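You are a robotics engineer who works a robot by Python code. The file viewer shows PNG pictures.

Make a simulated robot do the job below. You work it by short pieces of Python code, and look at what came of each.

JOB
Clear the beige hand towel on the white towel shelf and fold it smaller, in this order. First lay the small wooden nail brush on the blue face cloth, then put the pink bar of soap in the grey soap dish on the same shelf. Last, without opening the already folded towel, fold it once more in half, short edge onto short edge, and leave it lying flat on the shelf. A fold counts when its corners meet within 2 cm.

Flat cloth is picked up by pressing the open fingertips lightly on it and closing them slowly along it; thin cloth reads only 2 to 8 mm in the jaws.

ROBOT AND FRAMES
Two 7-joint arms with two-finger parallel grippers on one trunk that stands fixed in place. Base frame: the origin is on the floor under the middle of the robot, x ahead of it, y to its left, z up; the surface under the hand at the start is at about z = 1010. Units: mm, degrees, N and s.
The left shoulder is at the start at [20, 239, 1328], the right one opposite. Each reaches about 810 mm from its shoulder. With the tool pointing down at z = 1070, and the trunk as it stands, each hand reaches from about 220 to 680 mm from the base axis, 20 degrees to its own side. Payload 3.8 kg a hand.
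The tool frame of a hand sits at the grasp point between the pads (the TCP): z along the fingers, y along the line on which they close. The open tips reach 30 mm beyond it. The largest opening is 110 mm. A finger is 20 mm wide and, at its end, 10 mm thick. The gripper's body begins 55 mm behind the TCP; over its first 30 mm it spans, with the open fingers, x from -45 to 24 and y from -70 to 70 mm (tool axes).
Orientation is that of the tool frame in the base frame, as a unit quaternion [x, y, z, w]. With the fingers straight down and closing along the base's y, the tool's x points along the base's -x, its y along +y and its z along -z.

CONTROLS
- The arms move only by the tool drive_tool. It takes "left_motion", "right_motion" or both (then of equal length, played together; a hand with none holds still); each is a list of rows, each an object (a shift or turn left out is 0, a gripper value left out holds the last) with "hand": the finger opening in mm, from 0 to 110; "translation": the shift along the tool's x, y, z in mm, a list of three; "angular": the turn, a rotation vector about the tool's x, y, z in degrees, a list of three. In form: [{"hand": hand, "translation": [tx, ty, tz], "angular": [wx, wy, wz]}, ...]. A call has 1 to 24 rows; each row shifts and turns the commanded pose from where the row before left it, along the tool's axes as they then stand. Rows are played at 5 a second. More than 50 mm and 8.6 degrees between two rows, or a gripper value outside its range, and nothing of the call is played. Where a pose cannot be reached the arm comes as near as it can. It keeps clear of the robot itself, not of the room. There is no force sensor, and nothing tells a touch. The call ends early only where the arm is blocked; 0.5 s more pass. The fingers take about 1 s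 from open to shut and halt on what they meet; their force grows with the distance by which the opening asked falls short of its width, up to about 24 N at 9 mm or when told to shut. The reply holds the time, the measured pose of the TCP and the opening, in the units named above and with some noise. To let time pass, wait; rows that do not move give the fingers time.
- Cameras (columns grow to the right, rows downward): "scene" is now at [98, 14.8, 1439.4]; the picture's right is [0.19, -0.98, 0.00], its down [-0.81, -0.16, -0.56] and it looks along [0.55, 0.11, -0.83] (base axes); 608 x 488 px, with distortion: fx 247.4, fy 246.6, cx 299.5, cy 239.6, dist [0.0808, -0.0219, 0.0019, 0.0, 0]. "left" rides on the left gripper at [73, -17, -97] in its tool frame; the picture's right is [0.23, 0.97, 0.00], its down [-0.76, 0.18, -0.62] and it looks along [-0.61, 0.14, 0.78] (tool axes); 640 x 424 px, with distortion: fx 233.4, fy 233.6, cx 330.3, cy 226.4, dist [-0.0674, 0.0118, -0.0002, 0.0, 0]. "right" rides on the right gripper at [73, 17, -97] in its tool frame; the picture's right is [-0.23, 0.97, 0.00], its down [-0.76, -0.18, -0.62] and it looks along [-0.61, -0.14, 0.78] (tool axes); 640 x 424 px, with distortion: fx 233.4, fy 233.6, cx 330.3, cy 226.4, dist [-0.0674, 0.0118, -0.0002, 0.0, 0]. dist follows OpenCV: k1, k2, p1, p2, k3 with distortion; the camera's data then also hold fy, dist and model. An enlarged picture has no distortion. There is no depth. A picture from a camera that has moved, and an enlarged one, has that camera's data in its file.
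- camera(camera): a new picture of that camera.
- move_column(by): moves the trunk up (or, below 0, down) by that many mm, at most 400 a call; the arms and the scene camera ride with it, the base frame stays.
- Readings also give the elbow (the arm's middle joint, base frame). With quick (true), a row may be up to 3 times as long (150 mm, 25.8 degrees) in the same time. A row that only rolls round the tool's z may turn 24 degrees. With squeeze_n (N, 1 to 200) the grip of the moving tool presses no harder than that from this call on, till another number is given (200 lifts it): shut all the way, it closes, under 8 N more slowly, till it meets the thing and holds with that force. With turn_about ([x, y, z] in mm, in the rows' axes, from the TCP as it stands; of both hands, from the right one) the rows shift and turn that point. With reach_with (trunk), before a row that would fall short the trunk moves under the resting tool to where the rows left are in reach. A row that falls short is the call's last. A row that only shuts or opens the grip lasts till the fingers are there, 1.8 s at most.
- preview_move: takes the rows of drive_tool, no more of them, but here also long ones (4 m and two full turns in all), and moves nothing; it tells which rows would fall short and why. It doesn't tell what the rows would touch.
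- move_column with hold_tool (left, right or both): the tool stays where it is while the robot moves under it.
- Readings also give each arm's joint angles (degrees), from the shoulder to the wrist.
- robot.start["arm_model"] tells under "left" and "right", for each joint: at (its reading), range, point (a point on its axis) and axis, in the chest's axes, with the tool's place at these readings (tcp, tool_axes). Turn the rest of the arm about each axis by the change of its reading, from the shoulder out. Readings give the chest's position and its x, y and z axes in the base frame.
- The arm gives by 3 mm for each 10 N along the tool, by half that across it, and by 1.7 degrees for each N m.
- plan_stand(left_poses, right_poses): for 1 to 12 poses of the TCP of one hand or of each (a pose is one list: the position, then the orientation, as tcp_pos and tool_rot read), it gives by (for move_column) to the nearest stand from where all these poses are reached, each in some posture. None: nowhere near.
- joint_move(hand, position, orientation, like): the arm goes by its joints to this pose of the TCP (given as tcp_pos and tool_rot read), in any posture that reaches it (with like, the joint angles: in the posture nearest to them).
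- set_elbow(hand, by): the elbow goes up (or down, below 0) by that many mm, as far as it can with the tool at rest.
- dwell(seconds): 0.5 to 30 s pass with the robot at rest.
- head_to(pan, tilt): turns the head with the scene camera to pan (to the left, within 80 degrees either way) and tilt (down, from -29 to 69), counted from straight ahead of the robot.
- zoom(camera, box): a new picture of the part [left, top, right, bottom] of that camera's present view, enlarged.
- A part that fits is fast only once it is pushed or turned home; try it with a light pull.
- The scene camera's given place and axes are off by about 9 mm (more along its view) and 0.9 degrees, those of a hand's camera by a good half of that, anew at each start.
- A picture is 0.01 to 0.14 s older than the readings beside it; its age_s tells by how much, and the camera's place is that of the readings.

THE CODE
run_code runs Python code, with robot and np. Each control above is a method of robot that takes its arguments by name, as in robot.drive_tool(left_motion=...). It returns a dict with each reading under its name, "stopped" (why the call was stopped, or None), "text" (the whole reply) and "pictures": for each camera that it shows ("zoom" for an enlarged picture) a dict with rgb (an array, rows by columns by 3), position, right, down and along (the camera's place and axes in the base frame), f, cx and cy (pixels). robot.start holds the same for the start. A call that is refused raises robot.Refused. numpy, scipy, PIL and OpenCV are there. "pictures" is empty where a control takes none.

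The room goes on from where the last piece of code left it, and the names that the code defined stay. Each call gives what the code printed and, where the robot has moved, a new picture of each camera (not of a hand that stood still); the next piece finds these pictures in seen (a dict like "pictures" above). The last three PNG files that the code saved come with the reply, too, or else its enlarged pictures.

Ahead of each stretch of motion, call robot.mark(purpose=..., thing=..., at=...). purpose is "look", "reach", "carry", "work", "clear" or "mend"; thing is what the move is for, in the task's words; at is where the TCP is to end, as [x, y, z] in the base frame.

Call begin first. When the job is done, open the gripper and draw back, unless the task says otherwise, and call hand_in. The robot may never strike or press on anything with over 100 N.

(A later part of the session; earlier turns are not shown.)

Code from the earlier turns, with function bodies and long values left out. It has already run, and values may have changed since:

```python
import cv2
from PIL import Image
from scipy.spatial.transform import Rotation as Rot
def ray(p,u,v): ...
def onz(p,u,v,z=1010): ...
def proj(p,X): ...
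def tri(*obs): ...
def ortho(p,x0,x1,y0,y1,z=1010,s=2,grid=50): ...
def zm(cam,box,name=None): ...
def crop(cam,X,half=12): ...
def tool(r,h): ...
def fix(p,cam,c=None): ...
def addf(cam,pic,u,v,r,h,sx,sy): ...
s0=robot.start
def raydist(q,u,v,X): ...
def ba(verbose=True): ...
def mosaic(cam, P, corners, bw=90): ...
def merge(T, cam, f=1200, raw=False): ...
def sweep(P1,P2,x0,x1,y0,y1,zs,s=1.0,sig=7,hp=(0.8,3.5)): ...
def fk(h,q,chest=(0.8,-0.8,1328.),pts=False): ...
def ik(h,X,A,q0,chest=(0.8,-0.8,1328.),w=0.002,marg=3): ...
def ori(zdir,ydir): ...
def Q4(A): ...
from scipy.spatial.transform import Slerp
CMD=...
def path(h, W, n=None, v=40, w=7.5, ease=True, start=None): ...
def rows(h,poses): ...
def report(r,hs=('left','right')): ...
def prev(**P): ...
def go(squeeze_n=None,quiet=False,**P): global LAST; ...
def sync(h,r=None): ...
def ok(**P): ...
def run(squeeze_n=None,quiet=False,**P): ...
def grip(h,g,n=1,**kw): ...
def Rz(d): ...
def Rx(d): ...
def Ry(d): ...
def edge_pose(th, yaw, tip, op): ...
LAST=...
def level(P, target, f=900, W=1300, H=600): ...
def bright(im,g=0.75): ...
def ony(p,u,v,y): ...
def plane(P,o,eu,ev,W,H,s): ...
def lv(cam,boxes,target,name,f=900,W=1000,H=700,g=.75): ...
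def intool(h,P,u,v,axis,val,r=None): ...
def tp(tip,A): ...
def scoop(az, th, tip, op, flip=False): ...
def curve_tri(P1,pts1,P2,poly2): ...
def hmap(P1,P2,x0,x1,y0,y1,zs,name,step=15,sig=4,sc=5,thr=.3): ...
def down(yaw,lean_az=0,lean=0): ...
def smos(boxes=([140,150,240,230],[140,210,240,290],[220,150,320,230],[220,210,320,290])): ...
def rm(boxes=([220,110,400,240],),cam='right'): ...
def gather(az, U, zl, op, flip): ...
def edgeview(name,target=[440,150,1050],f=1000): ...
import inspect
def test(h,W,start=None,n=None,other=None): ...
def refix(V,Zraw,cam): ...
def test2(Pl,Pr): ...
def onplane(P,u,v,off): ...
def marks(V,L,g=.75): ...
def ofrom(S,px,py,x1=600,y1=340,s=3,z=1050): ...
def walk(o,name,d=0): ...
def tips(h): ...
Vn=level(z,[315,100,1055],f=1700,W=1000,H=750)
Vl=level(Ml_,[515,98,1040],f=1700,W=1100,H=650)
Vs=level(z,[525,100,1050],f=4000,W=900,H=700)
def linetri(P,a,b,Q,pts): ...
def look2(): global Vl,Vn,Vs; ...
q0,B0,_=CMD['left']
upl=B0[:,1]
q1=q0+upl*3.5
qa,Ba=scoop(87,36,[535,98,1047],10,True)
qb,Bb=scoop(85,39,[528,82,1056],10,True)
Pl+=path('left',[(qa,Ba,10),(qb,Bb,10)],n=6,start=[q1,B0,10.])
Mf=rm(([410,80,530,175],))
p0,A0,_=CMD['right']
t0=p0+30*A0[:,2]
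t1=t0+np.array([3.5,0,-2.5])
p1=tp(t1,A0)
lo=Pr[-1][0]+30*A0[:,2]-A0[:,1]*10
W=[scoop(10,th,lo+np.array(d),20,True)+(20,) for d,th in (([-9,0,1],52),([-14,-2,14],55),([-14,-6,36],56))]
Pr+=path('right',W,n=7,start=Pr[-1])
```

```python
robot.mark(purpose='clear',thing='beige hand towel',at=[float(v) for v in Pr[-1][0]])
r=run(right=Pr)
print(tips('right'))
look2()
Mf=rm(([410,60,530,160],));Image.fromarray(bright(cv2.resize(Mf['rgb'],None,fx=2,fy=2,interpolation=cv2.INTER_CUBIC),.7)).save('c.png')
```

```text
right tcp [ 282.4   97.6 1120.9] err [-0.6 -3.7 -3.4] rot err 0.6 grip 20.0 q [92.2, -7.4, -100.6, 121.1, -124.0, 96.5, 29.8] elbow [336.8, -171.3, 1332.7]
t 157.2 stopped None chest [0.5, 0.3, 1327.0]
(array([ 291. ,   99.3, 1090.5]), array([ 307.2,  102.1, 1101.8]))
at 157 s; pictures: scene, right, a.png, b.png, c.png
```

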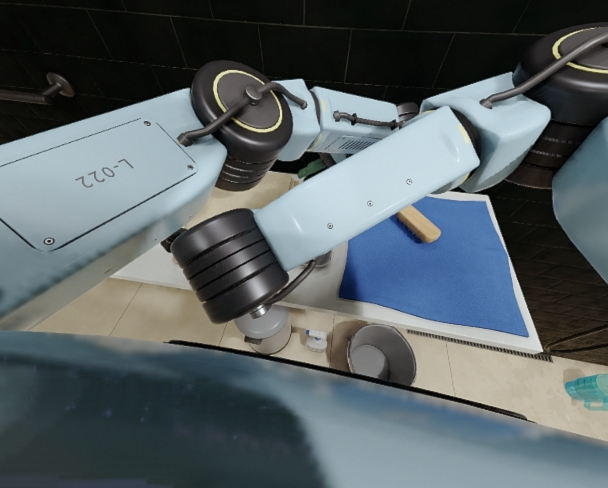

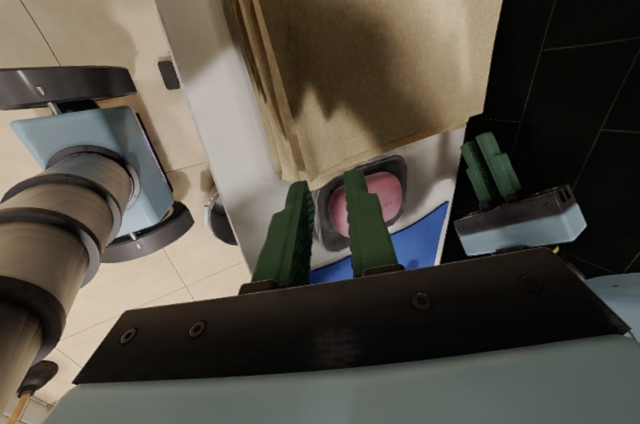

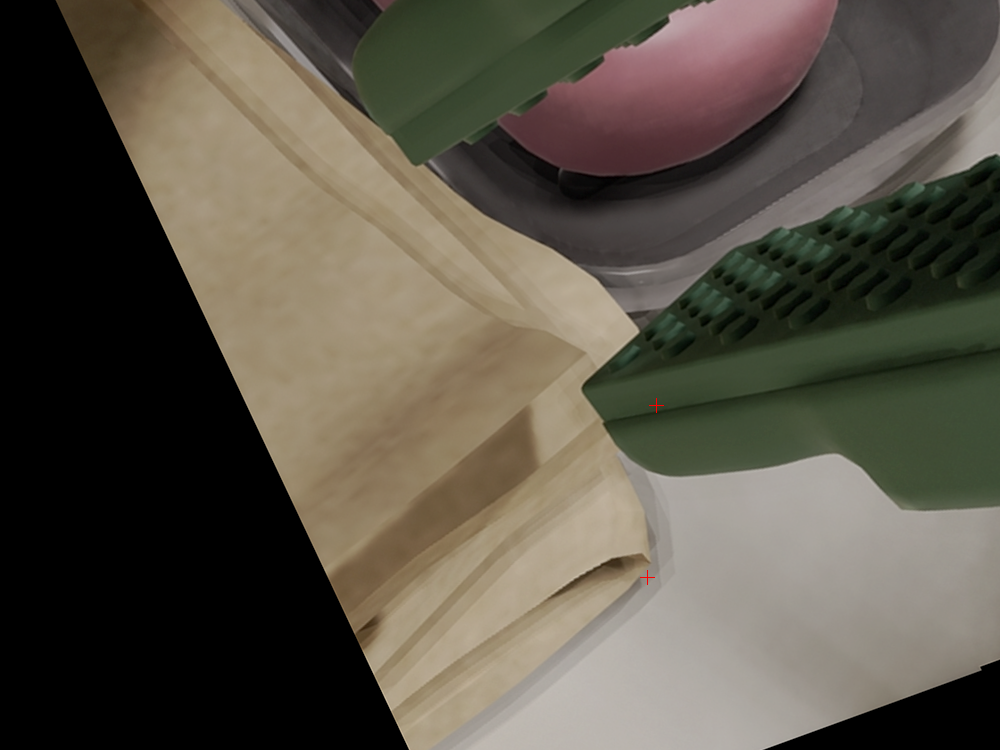

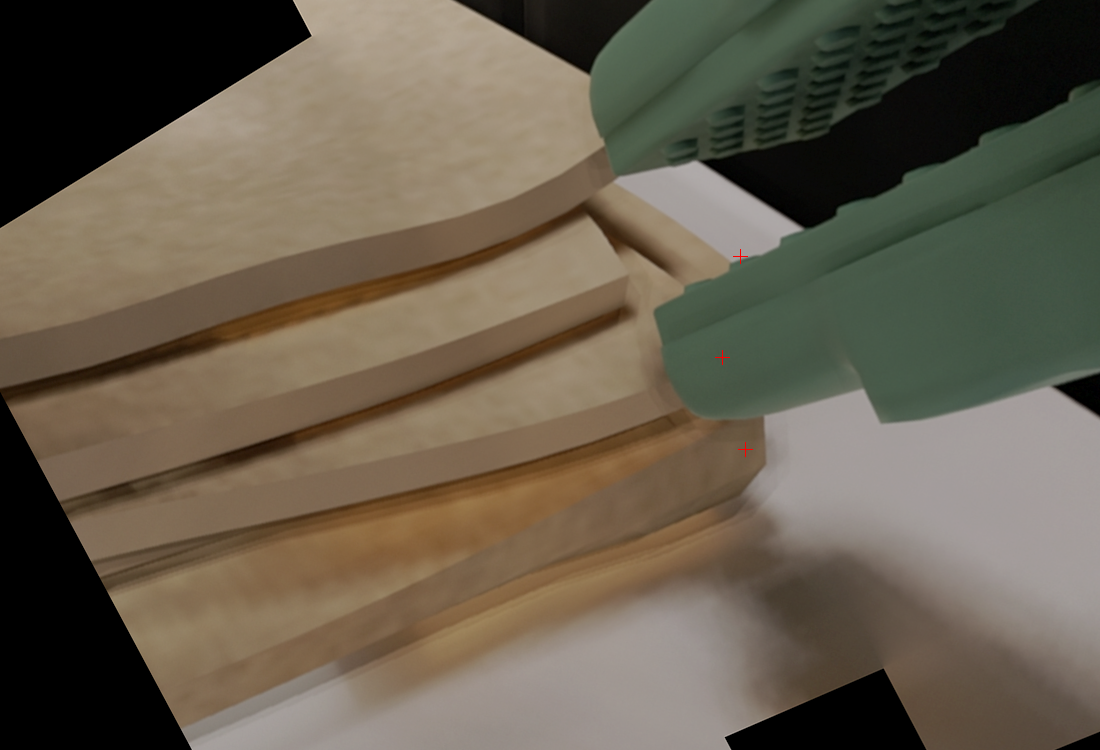

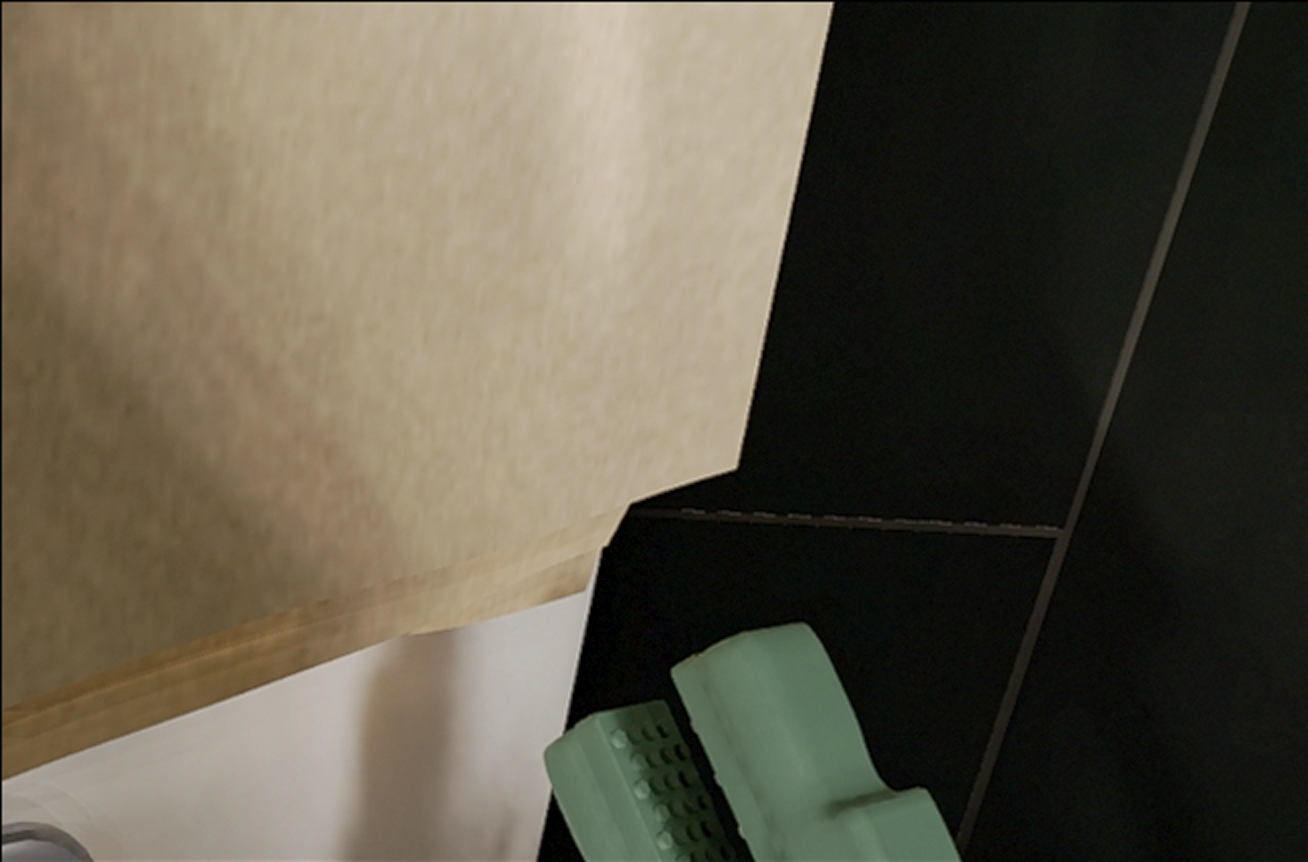

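```python
print('outer near',[onz(Vn,585,352,z).round(1) for z in (1058,1062,1066)],'lower',onz(Vn,650,561,1018.5))
Vn1,Vl1,Mf1=Vn,Vl,Mf
pl,Al,_=CMD['left'];pr,Ar,_=CMD['right']
def mix(A,B,t): return Slerp([0,1],Rot.from_matrix([A,B]))(t).as_matrix()
ALf=down(0);ARf=down(-30)
Pr=path('right',[(np.array([300,20,1150]),mix(Ar,ARf,.35),45),(np.array([345,-150,1190]),ARf,70)],n=15)
Pl=path('left',[(np.array([515,85,1125]),mix(Al,ALf,.15),25),(np.array([470,220,1185]),mix(Al,ALf,.6),50),(np.array([420,390,1200]),ALf,70)],n=15)
print(test2(Pl,Pr))
print([p[0].round().tolist() for p in Pl]);print([p[0].round().tolist() for p in Pr])
for h,P in (('left',Pl),('right',Pr)):
    R_=rows(h,P);print(max(np.linalg.norm(x['translation']) for x in R_),max(np.linalg.norm(x['angular']) for x in R_))
```

```text
outer near [array([ 310.5,   92.2, 1058. ]), array([ 308.5,   93.9, 1062. ]), array([ 306.6,   95.7, 1066. ])] lower [ 300.9   87.4 1018.5]
OK
[[524.0, 66.0, 1092.0], [518.0, 77.0, 1115.0], [512.0, 93.0, 1133.0], [504.0, 114.0, 1147.0], [496.0, 138.0, 1160.0], [487.0, 165.0, 1171.0], [479.0, 193.0, 1179.0], [470.0, 219.0, 1185.0], [462.0, 245.0, 1189.0], [454.0, 271.0, 1192.0], [446.0, 298.0, 1195.0], [438.0, 325.0, 1197.0], [431.0, 352.0, 1199.0], [424.0, 377.0, 1200.0], [420.0, 390.0, 1200.0]]
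[[284.0, 94.0, 1127.0], [287.0, 79.0, 1132.0], [291.0, 62.0, 1137.0], [294.0, 45.0, 1143.0], [298.0, 28.0, 1148.0], [302.0, 10.0, 1153.0], [307.0, -8.0, 1158.0], [311.0, -26.0, 1162.0], [316.0, -45.0, 1167.0], [321.0, -64.0, 1172.0], [326.0, -83.0, 1176.0], [331.0, -103.0, 1180.0], [337.0, -122.0, 1185.0], [342.0, -141.0, 1188.0], [345.0, -150.0, 1190.0]]
30.178194234357303 4.188238016916576
21.020329924362176 4.359477148556958
at 157 s; pictures: scene
```

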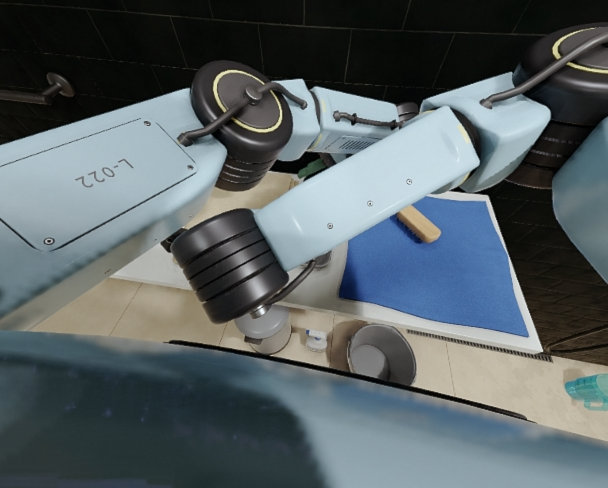

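```python
robot.mark(purpose='clear',thing='beige hand towel',at=[420.,390.,1200.])
r=run(left=Pl,right=Pr)
S=smos()
Image.fromarray(ortho(S,251,600,-10,340,z=1045,s=3,grid=50)).save('a.png')
```

```text
left tcp [ 416.7  391.6 1199. ] err [-3.3  1.6 -1. ] rot err 0.5 grip 69.8 q [108.3, 69.7, -102.1, 103.9, 97.1, -93.4, 33.4] elbow [153.4, 531.2, 1369.2]
right tcp [ 345.2 -153.2 1183.4] err [ 0.2 -3.2 -6.6] rot err 0.6 grip 69.1 q [100.3, 44.6, -92.9, 125.2, -81.5, 88.6, -69.4] elbow [263.8, -443.1, 1375.7]
t 161.0 stopped None chest [1.0, 0.7, 1329.6]
at 161 s; pictures: scene, right, left, a.png
```

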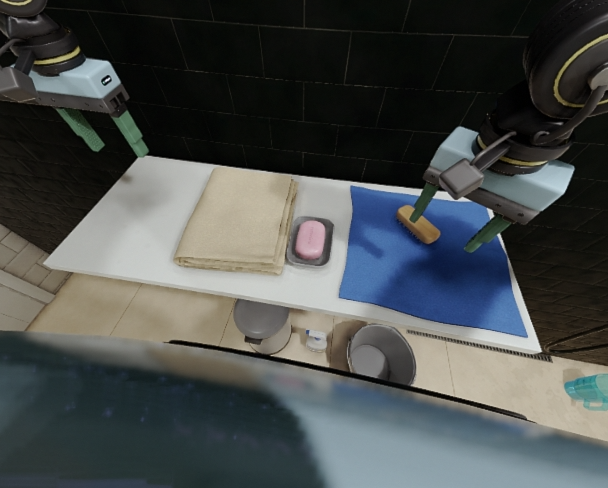

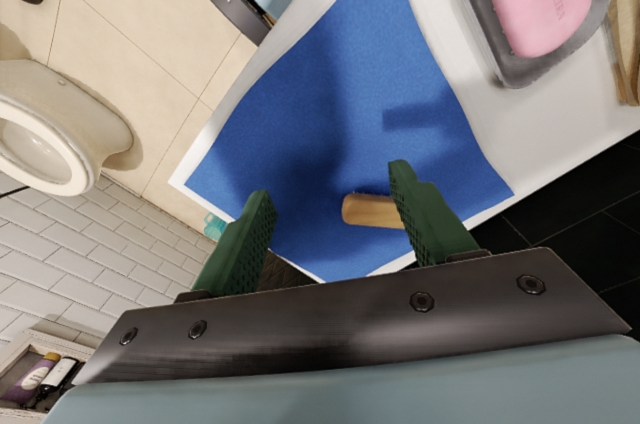

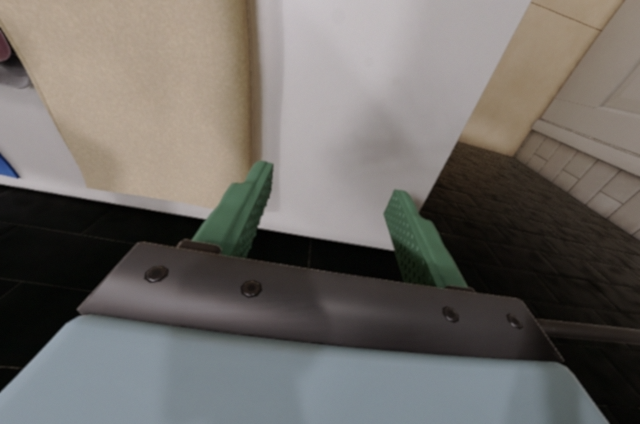

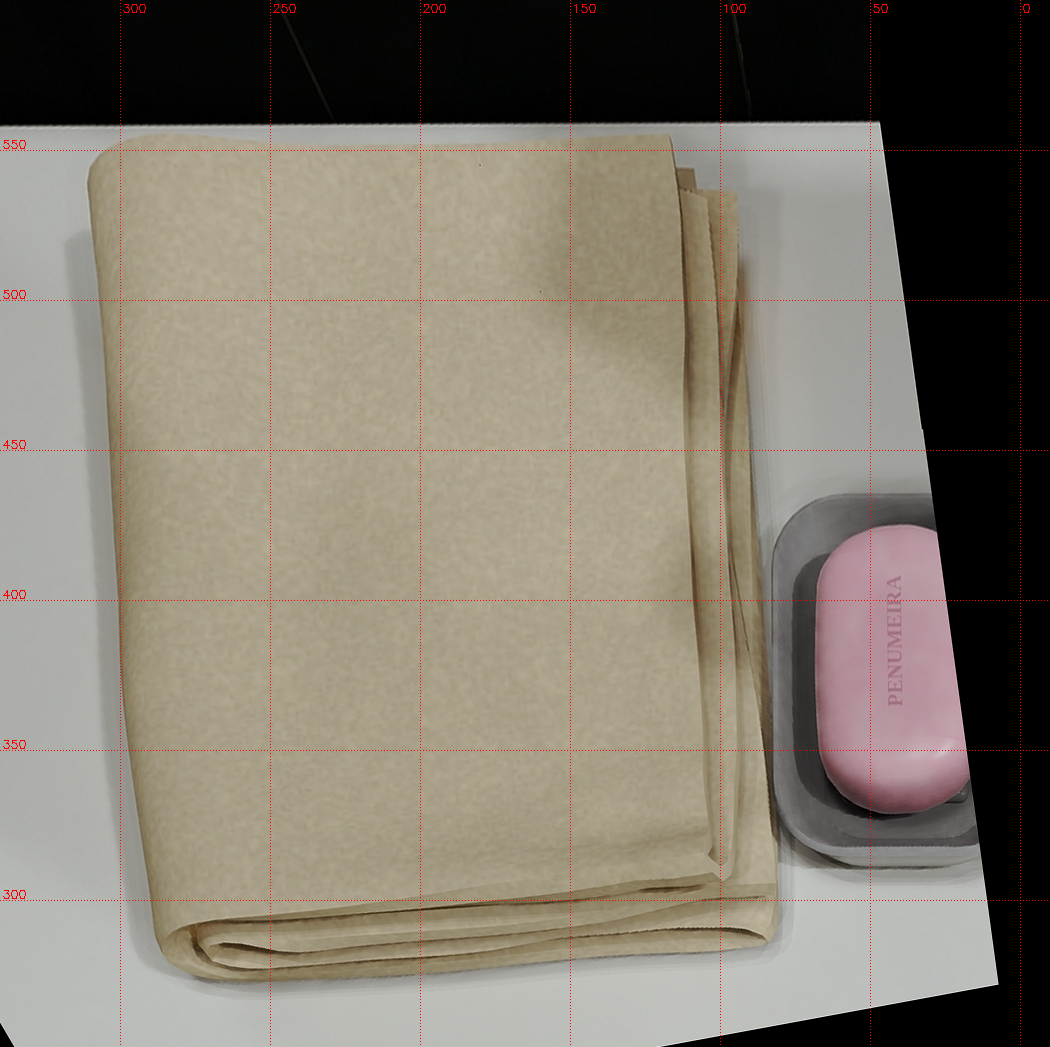

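```python
zn=fix(zm('scene',[252,245,307,289]),'scene');Sn=level(zn,[305,95,1040],f=5000,W=900,H=750);Image.fromarray(bright(Sn['rgb'],.8)).save('a.png')
zf=fix(zm('scene',[268,160,323,204]),'scene');Sf=level(zf,[535,105,1040],f=6000,W=900,H=750);Image.fromarray(bright(Sf['rgb'],.7)).save('b.png')
zr=fix(zm('right',[560,55,640,130]),'right');Rf=level(zr,[535,105,1035],f=5000,W=900,H=750);Image.fromarray(bright(Rf['rgb'],.7)).save('c.png')
```

```text
at 161 s; pictures: a.png, b.png, c.png
```

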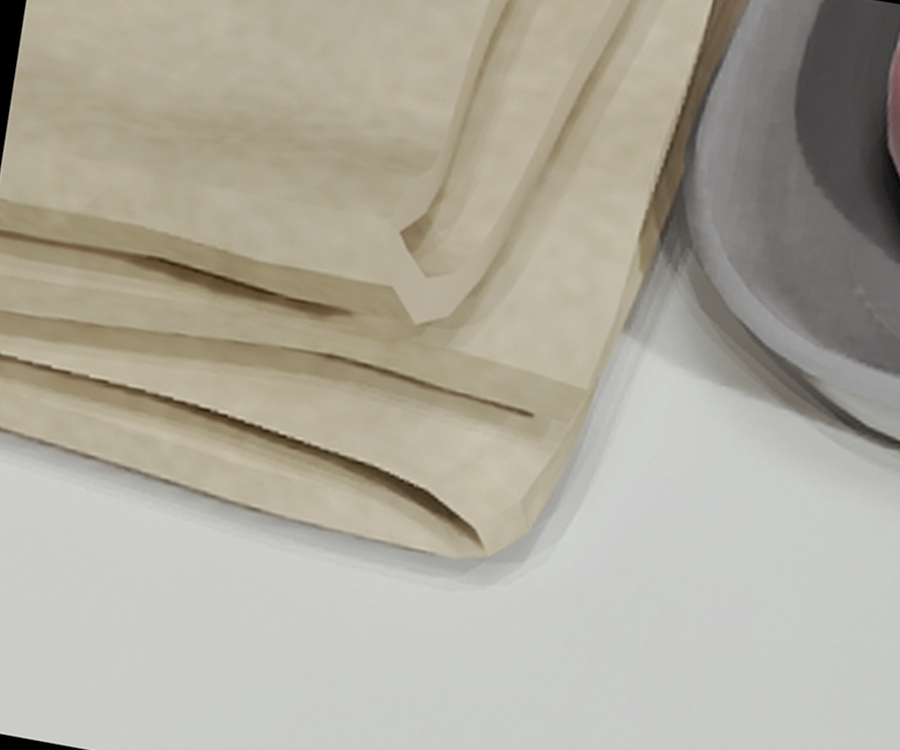

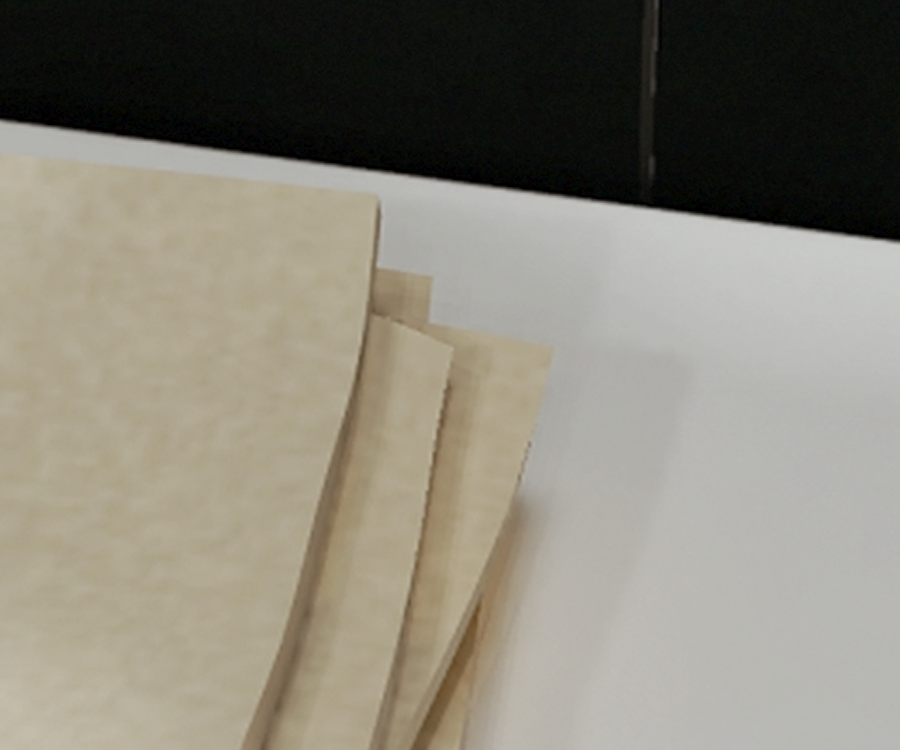

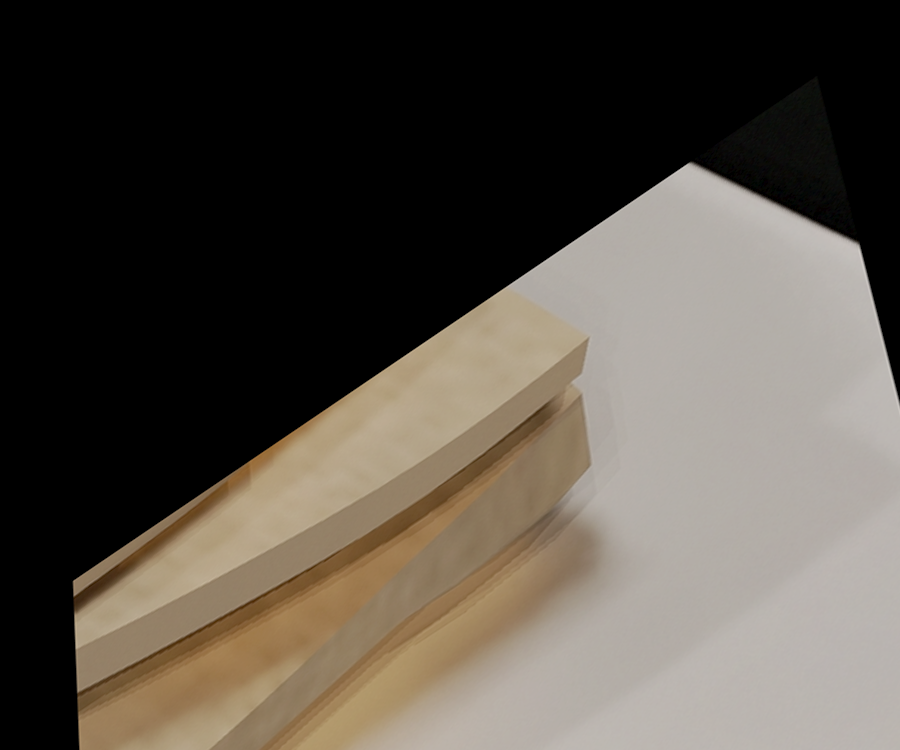

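```python
No,e1=tri((Sn,393,286),(Vn1,585,352));Nl,e2=tri((Sn,487,553),(Vn1,650,561));Ni=onz(Sn,588,388,1046)
print('near outer',No,e1,'lower',Nl,e2,'inner',Ni,'nose',onz(Sn,417,324,No[2]-6))
P={}
P['L4'],e=tri((Sf,378,196),(Mf1,737/2,468/2));print(e)
P['L3'],e=tri((Sf,454,348),(Vl1,628,273));print(e)
P['L2'],e=tri((Sf,554,348),(Rf,589,337));print(e, tri((Sf,554,348),(Mf1,585/2,590/2)))
P['L1']=onz(Sf,432,277,1040)
P['T'],e=tri((Rf,591,464),(Vl1,765,464));print(e,[onz(Rf,591,464,z).round(1) for z in (1016,1019,1022)],[onz(Vl1,765,464,z).round(1) for z in (1016,1019,1022)])
for k,v in P.items(): print(k,v)
ks=list(P)
for i,a in enumerate(ks):
    print(a,[(b,round(float(np.linalg.norm((P[a]-P[b])[:2])),1)) for b in ks[i+1:]])
print('near',[round(float(np.linalg.norm((a-b)[:2])),1) for a,b in ((No,Nl),(Ni,Nl),(No,Ni))])
now=robot.camera(camera='scene')['pictures']['scene']
im=np.hstack([s0['pictures']['scene']['rgb'],now['rgb']]);Image.fromarray(im).save('a.png')
zz=zm('scene',[275,170,460,300]);Image.fromarray(zz['rgb']).save('b.png')
zz=zm('scene',[165,235,300,285]);Image.fromarray(zz['rgb']).save('c.png')
```

```text
near outer [ 301.4   97.5 1068. ] [3.8, 3.8] lower [ 299.4   88.3 1020. ] [1.0, 1.0] inner [ 305.4   81.3 1046. ] nose [ 297.4   95.2 1062. ]
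[1.0, 1.0]
[0.5, 0.5]
[0.1, 0.1] (array([ 536.5,   95. , 1045.3]), [0.9, 0.9])
[0.5, 0.5] [array([ 552.4,  104.6, 1016. ]), array([ 549.4,  102.2, 1019. ]), array([ 546.5,   99.7, 1022. ])] [array([ 550.6,  104.9, 1016. ]), array([ 547.9,  101.5, 1019. ]), array([ 545.1,   98.2, 1022. ])]
L4 [ 534.5  112.8 1064.2]
L3 [ 531.4  103.9 1046.4]
L2 [ 540.5   95.3 1040.6]
L1 [ 549.4  110.  1040. ]
T [ 547.7  101.  1020. ]
L4 [('L3', 9.5), ('L2', 18.5), ('L1', 15.2), ('T', 17.7)]
L3 [('L2', 12.6), ('L1', 19.0), ('T', 16.6)]
L2 [('L1', 17.2), ('T', 9.2)]
L1 [('T', 9.2)]
T []
near [9.4, 9.2, 16.7]
at 161 s; pictures: a.png, b.png, c.png
```

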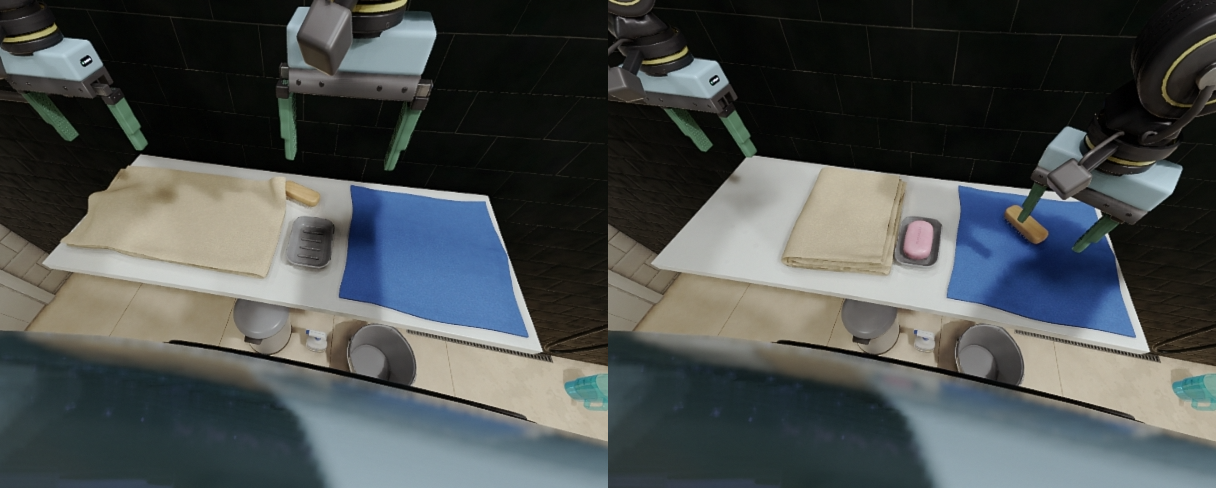

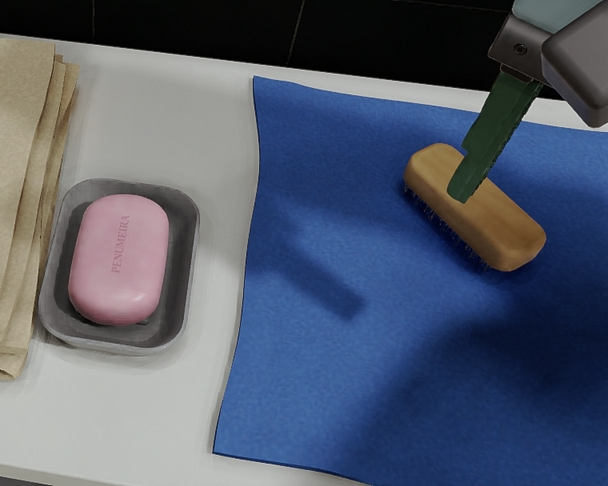

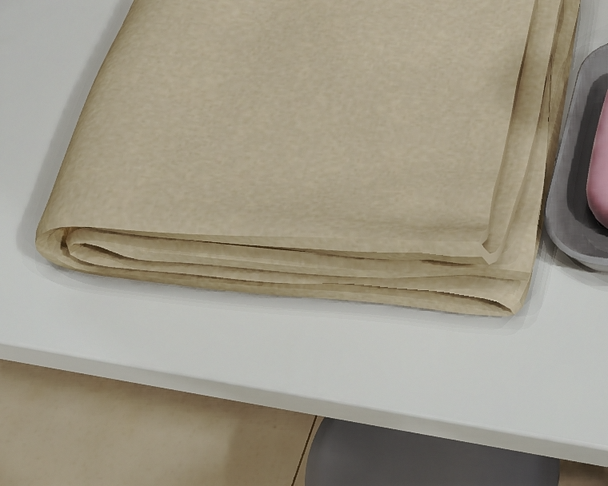

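```python
for uv in ((417,324),(450,315),(385,240)): print(uv,tri((Sn,*uv),(Vn1,585,352)))
for z in (1058,1062,1066): print(z,onz(Sn,393,286,z).round(1),onz(Sn,417,324,z-5).round(1))
zl=fix(zm('left',[50,155,130,210]),'left');Lf=level(zl,[538,113,1058],f=5000,W=700,H=500);Image.fromarray(bright(Lf['rgb'],.8)).save('a.png')
print(proj(Lf,[[538,113,1060]]))
report(LAST)
```

```text
(417, 324) (array([ 302.8,   95.4, 1062.5]), [4.9, 4.9])
(450, 315) (array([ 305.6,   93.6, 1058.9]), [4.0, 4.0])
(385, 240) (array([ 301.3,   98.9, 1072.1]), [2.0, 2.0])
1058 [ 302.4   99.6 1058. ] [ 302.2   97.1 1053. ]
1062 [ 300.3   98.7 1062. ] [ 300.1   96.3 1057. ]
1066 [ 298.2   97.8 1066. ] [ 298.    95.4 1061. ]
[[350.  229.8]]
left tcp [ 416.7  391.6 1199. ] err [-3.3  1.6 -1. ] rot err 0.5 grip 69.8 q [108.3, 69.7, -102.1, 103.9, 97.1, -93.4, 33.4] elbow [153.4, 531.2, 1369.2]
right tcp [ 345.2 -153.2 1183.4] err [ 0.2 -3.2 -6.6] rot err 0.6 grip 69.1 q [100.3, 44.6, -92.9, 125.2, -81.5, 88.6, -69.4] elbow [263.8, -443.1, 1375.7]
t 161.0 stopped None chest [1.0, 0.7, 1329.6]
at 161 s; pictures: a.png
```

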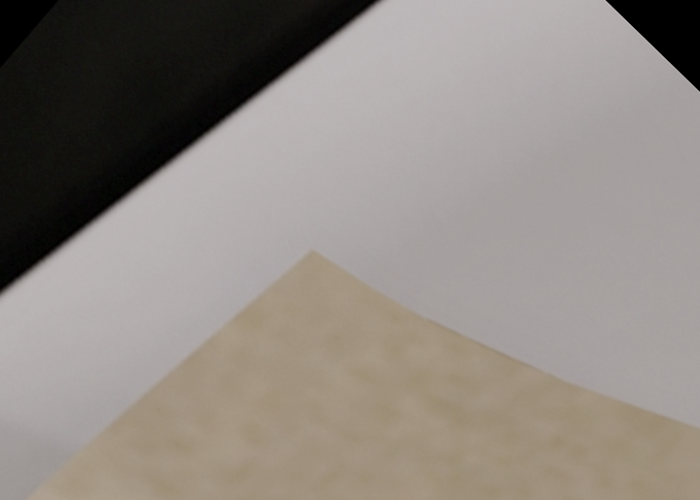

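```python
X,e=tri((Sf,378,196),(Lf,313,250));print('L4',X,e,np.linalg.norm((X-P['T'])[:2]))
for uv in ((400,180),(390,210),(437,165)): print(uv,tri((Sn,*uv),(Vn1,585,352)))
im=bright(Sn['rgb'],.8).copy()
for z in (1054,1058,1062,1066,1070):
    for uv,c in (((585,352),(255,0,0)),((520,325),(0,0,255)),((600,420),(0,150,0))):
        u,v=proj(Sn,onz(Vn1,*uv,z))[0];cv2.circle(im,(int(u),int(v)),2,c,-1)
Image.fromarray(cv2.resize(im[100:450,250:650],None,fx=2,fy=2,interpolation=cv2.INTER_CUBIC)).save('a.png')
```

```text
L4 [ 541.2  113.8 1057.2] [0.1, 0.1] 14.400225533065324
(400, 180) (array([ 303. ,   99.3, 1074.7]), [0.7, 0.7])
(390, 210) (array([ 302. ,   99.2, 1073.7]), [0.7, 0.7])
(437, 165) (array([ 306. ,   97.5, 1071.6]), [2.0, 2.0])
at 161 s; pictures: a.png
```

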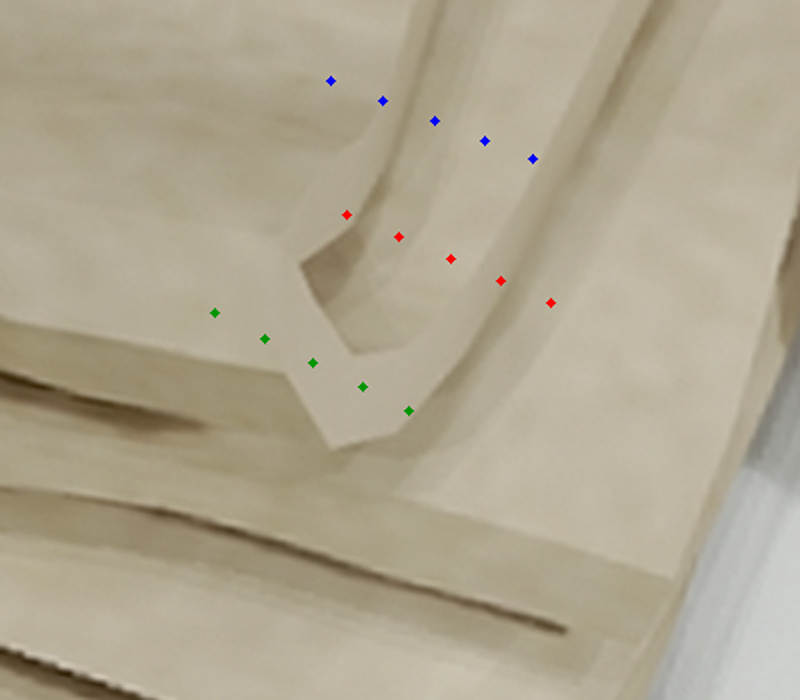

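```python
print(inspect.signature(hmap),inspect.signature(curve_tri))
Ml_=merge([zm('left',b) for b in ([0,0,160,110],[130,0,290,110],[20,100,170,215],[140,110,290,230])],'left',f=900)
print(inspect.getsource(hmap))
Image.fromarray(bright(ortho(Ml_,300,599,60,340,z=1056,s=3,grid=50),.8)).save('a.png')
Image.fromarray(bright(ortho(S,300,599,60,340,z=1056,s=3,grid=50),.8)).save('b.png')
```

```text
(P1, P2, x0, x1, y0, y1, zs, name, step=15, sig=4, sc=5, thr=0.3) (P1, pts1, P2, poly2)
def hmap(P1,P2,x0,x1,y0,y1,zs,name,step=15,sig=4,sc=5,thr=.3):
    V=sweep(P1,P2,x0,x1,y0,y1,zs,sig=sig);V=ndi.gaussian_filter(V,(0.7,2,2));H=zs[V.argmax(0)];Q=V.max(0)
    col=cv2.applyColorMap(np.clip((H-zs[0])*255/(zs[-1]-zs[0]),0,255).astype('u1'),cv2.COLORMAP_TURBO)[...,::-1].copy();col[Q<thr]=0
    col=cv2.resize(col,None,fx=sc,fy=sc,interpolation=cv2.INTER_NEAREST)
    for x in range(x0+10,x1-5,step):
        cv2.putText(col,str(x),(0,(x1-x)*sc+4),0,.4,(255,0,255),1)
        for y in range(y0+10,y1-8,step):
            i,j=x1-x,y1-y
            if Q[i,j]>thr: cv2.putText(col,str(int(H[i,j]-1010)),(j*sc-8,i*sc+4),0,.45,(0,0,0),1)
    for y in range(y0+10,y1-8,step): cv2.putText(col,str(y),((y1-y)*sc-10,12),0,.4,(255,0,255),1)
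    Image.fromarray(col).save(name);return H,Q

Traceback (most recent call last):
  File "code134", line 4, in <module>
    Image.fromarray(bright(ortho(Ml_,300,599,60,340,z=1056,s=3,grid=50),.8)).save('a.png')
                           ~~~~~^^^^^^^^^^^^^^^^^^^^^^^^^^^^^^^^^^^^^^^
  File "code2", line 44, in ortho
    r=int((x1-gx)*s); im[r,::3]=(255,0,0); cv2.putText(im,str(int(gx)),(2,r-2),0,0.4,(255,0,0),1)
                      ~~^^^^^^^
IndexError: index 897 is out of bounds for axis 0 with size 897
at 161 s; pictures: 932_zoom.png, 933_zoom.png, 934_zoom.png
```

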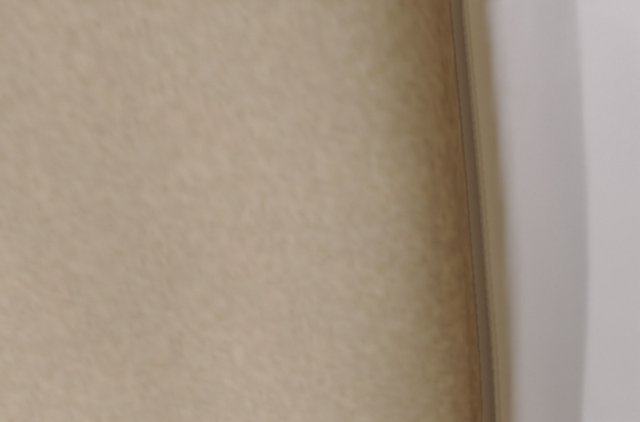

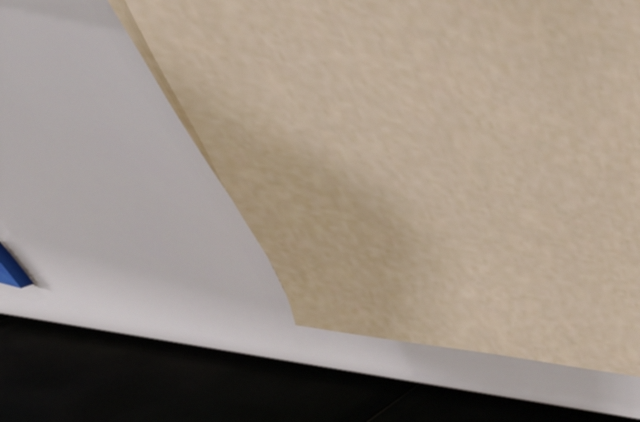

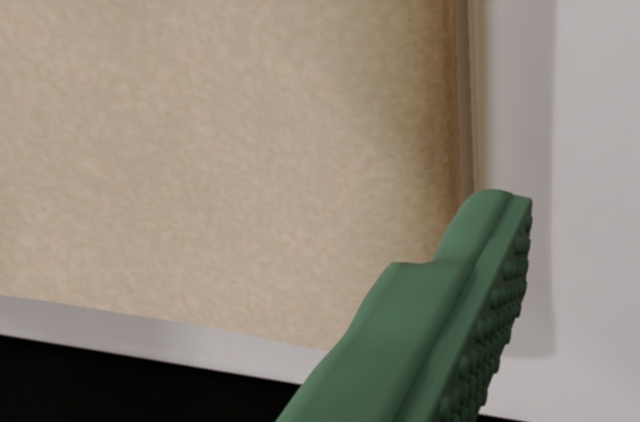

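```python
H,Q=hmap(S,Ml_,335,550,100,305,np.arange(1035,1085,1.),'a.png',step=20,sig=5,sc=4,thr=.2)
g=Q>.25;print(g.mean(),np.percentile(H[g]-1010,[5,50,95]))
```

```text
0.8485082246171299 [31. 41. 68.]
at 161 s; pictures: a.png
```

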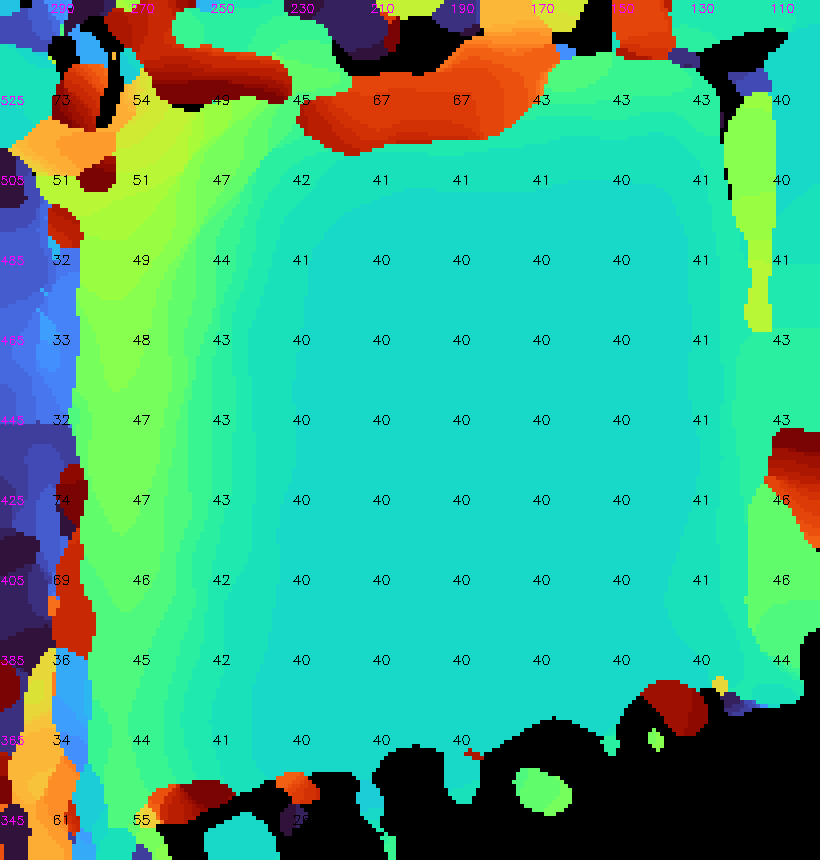

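Request:
hand_in()

```text
Handed in.
```

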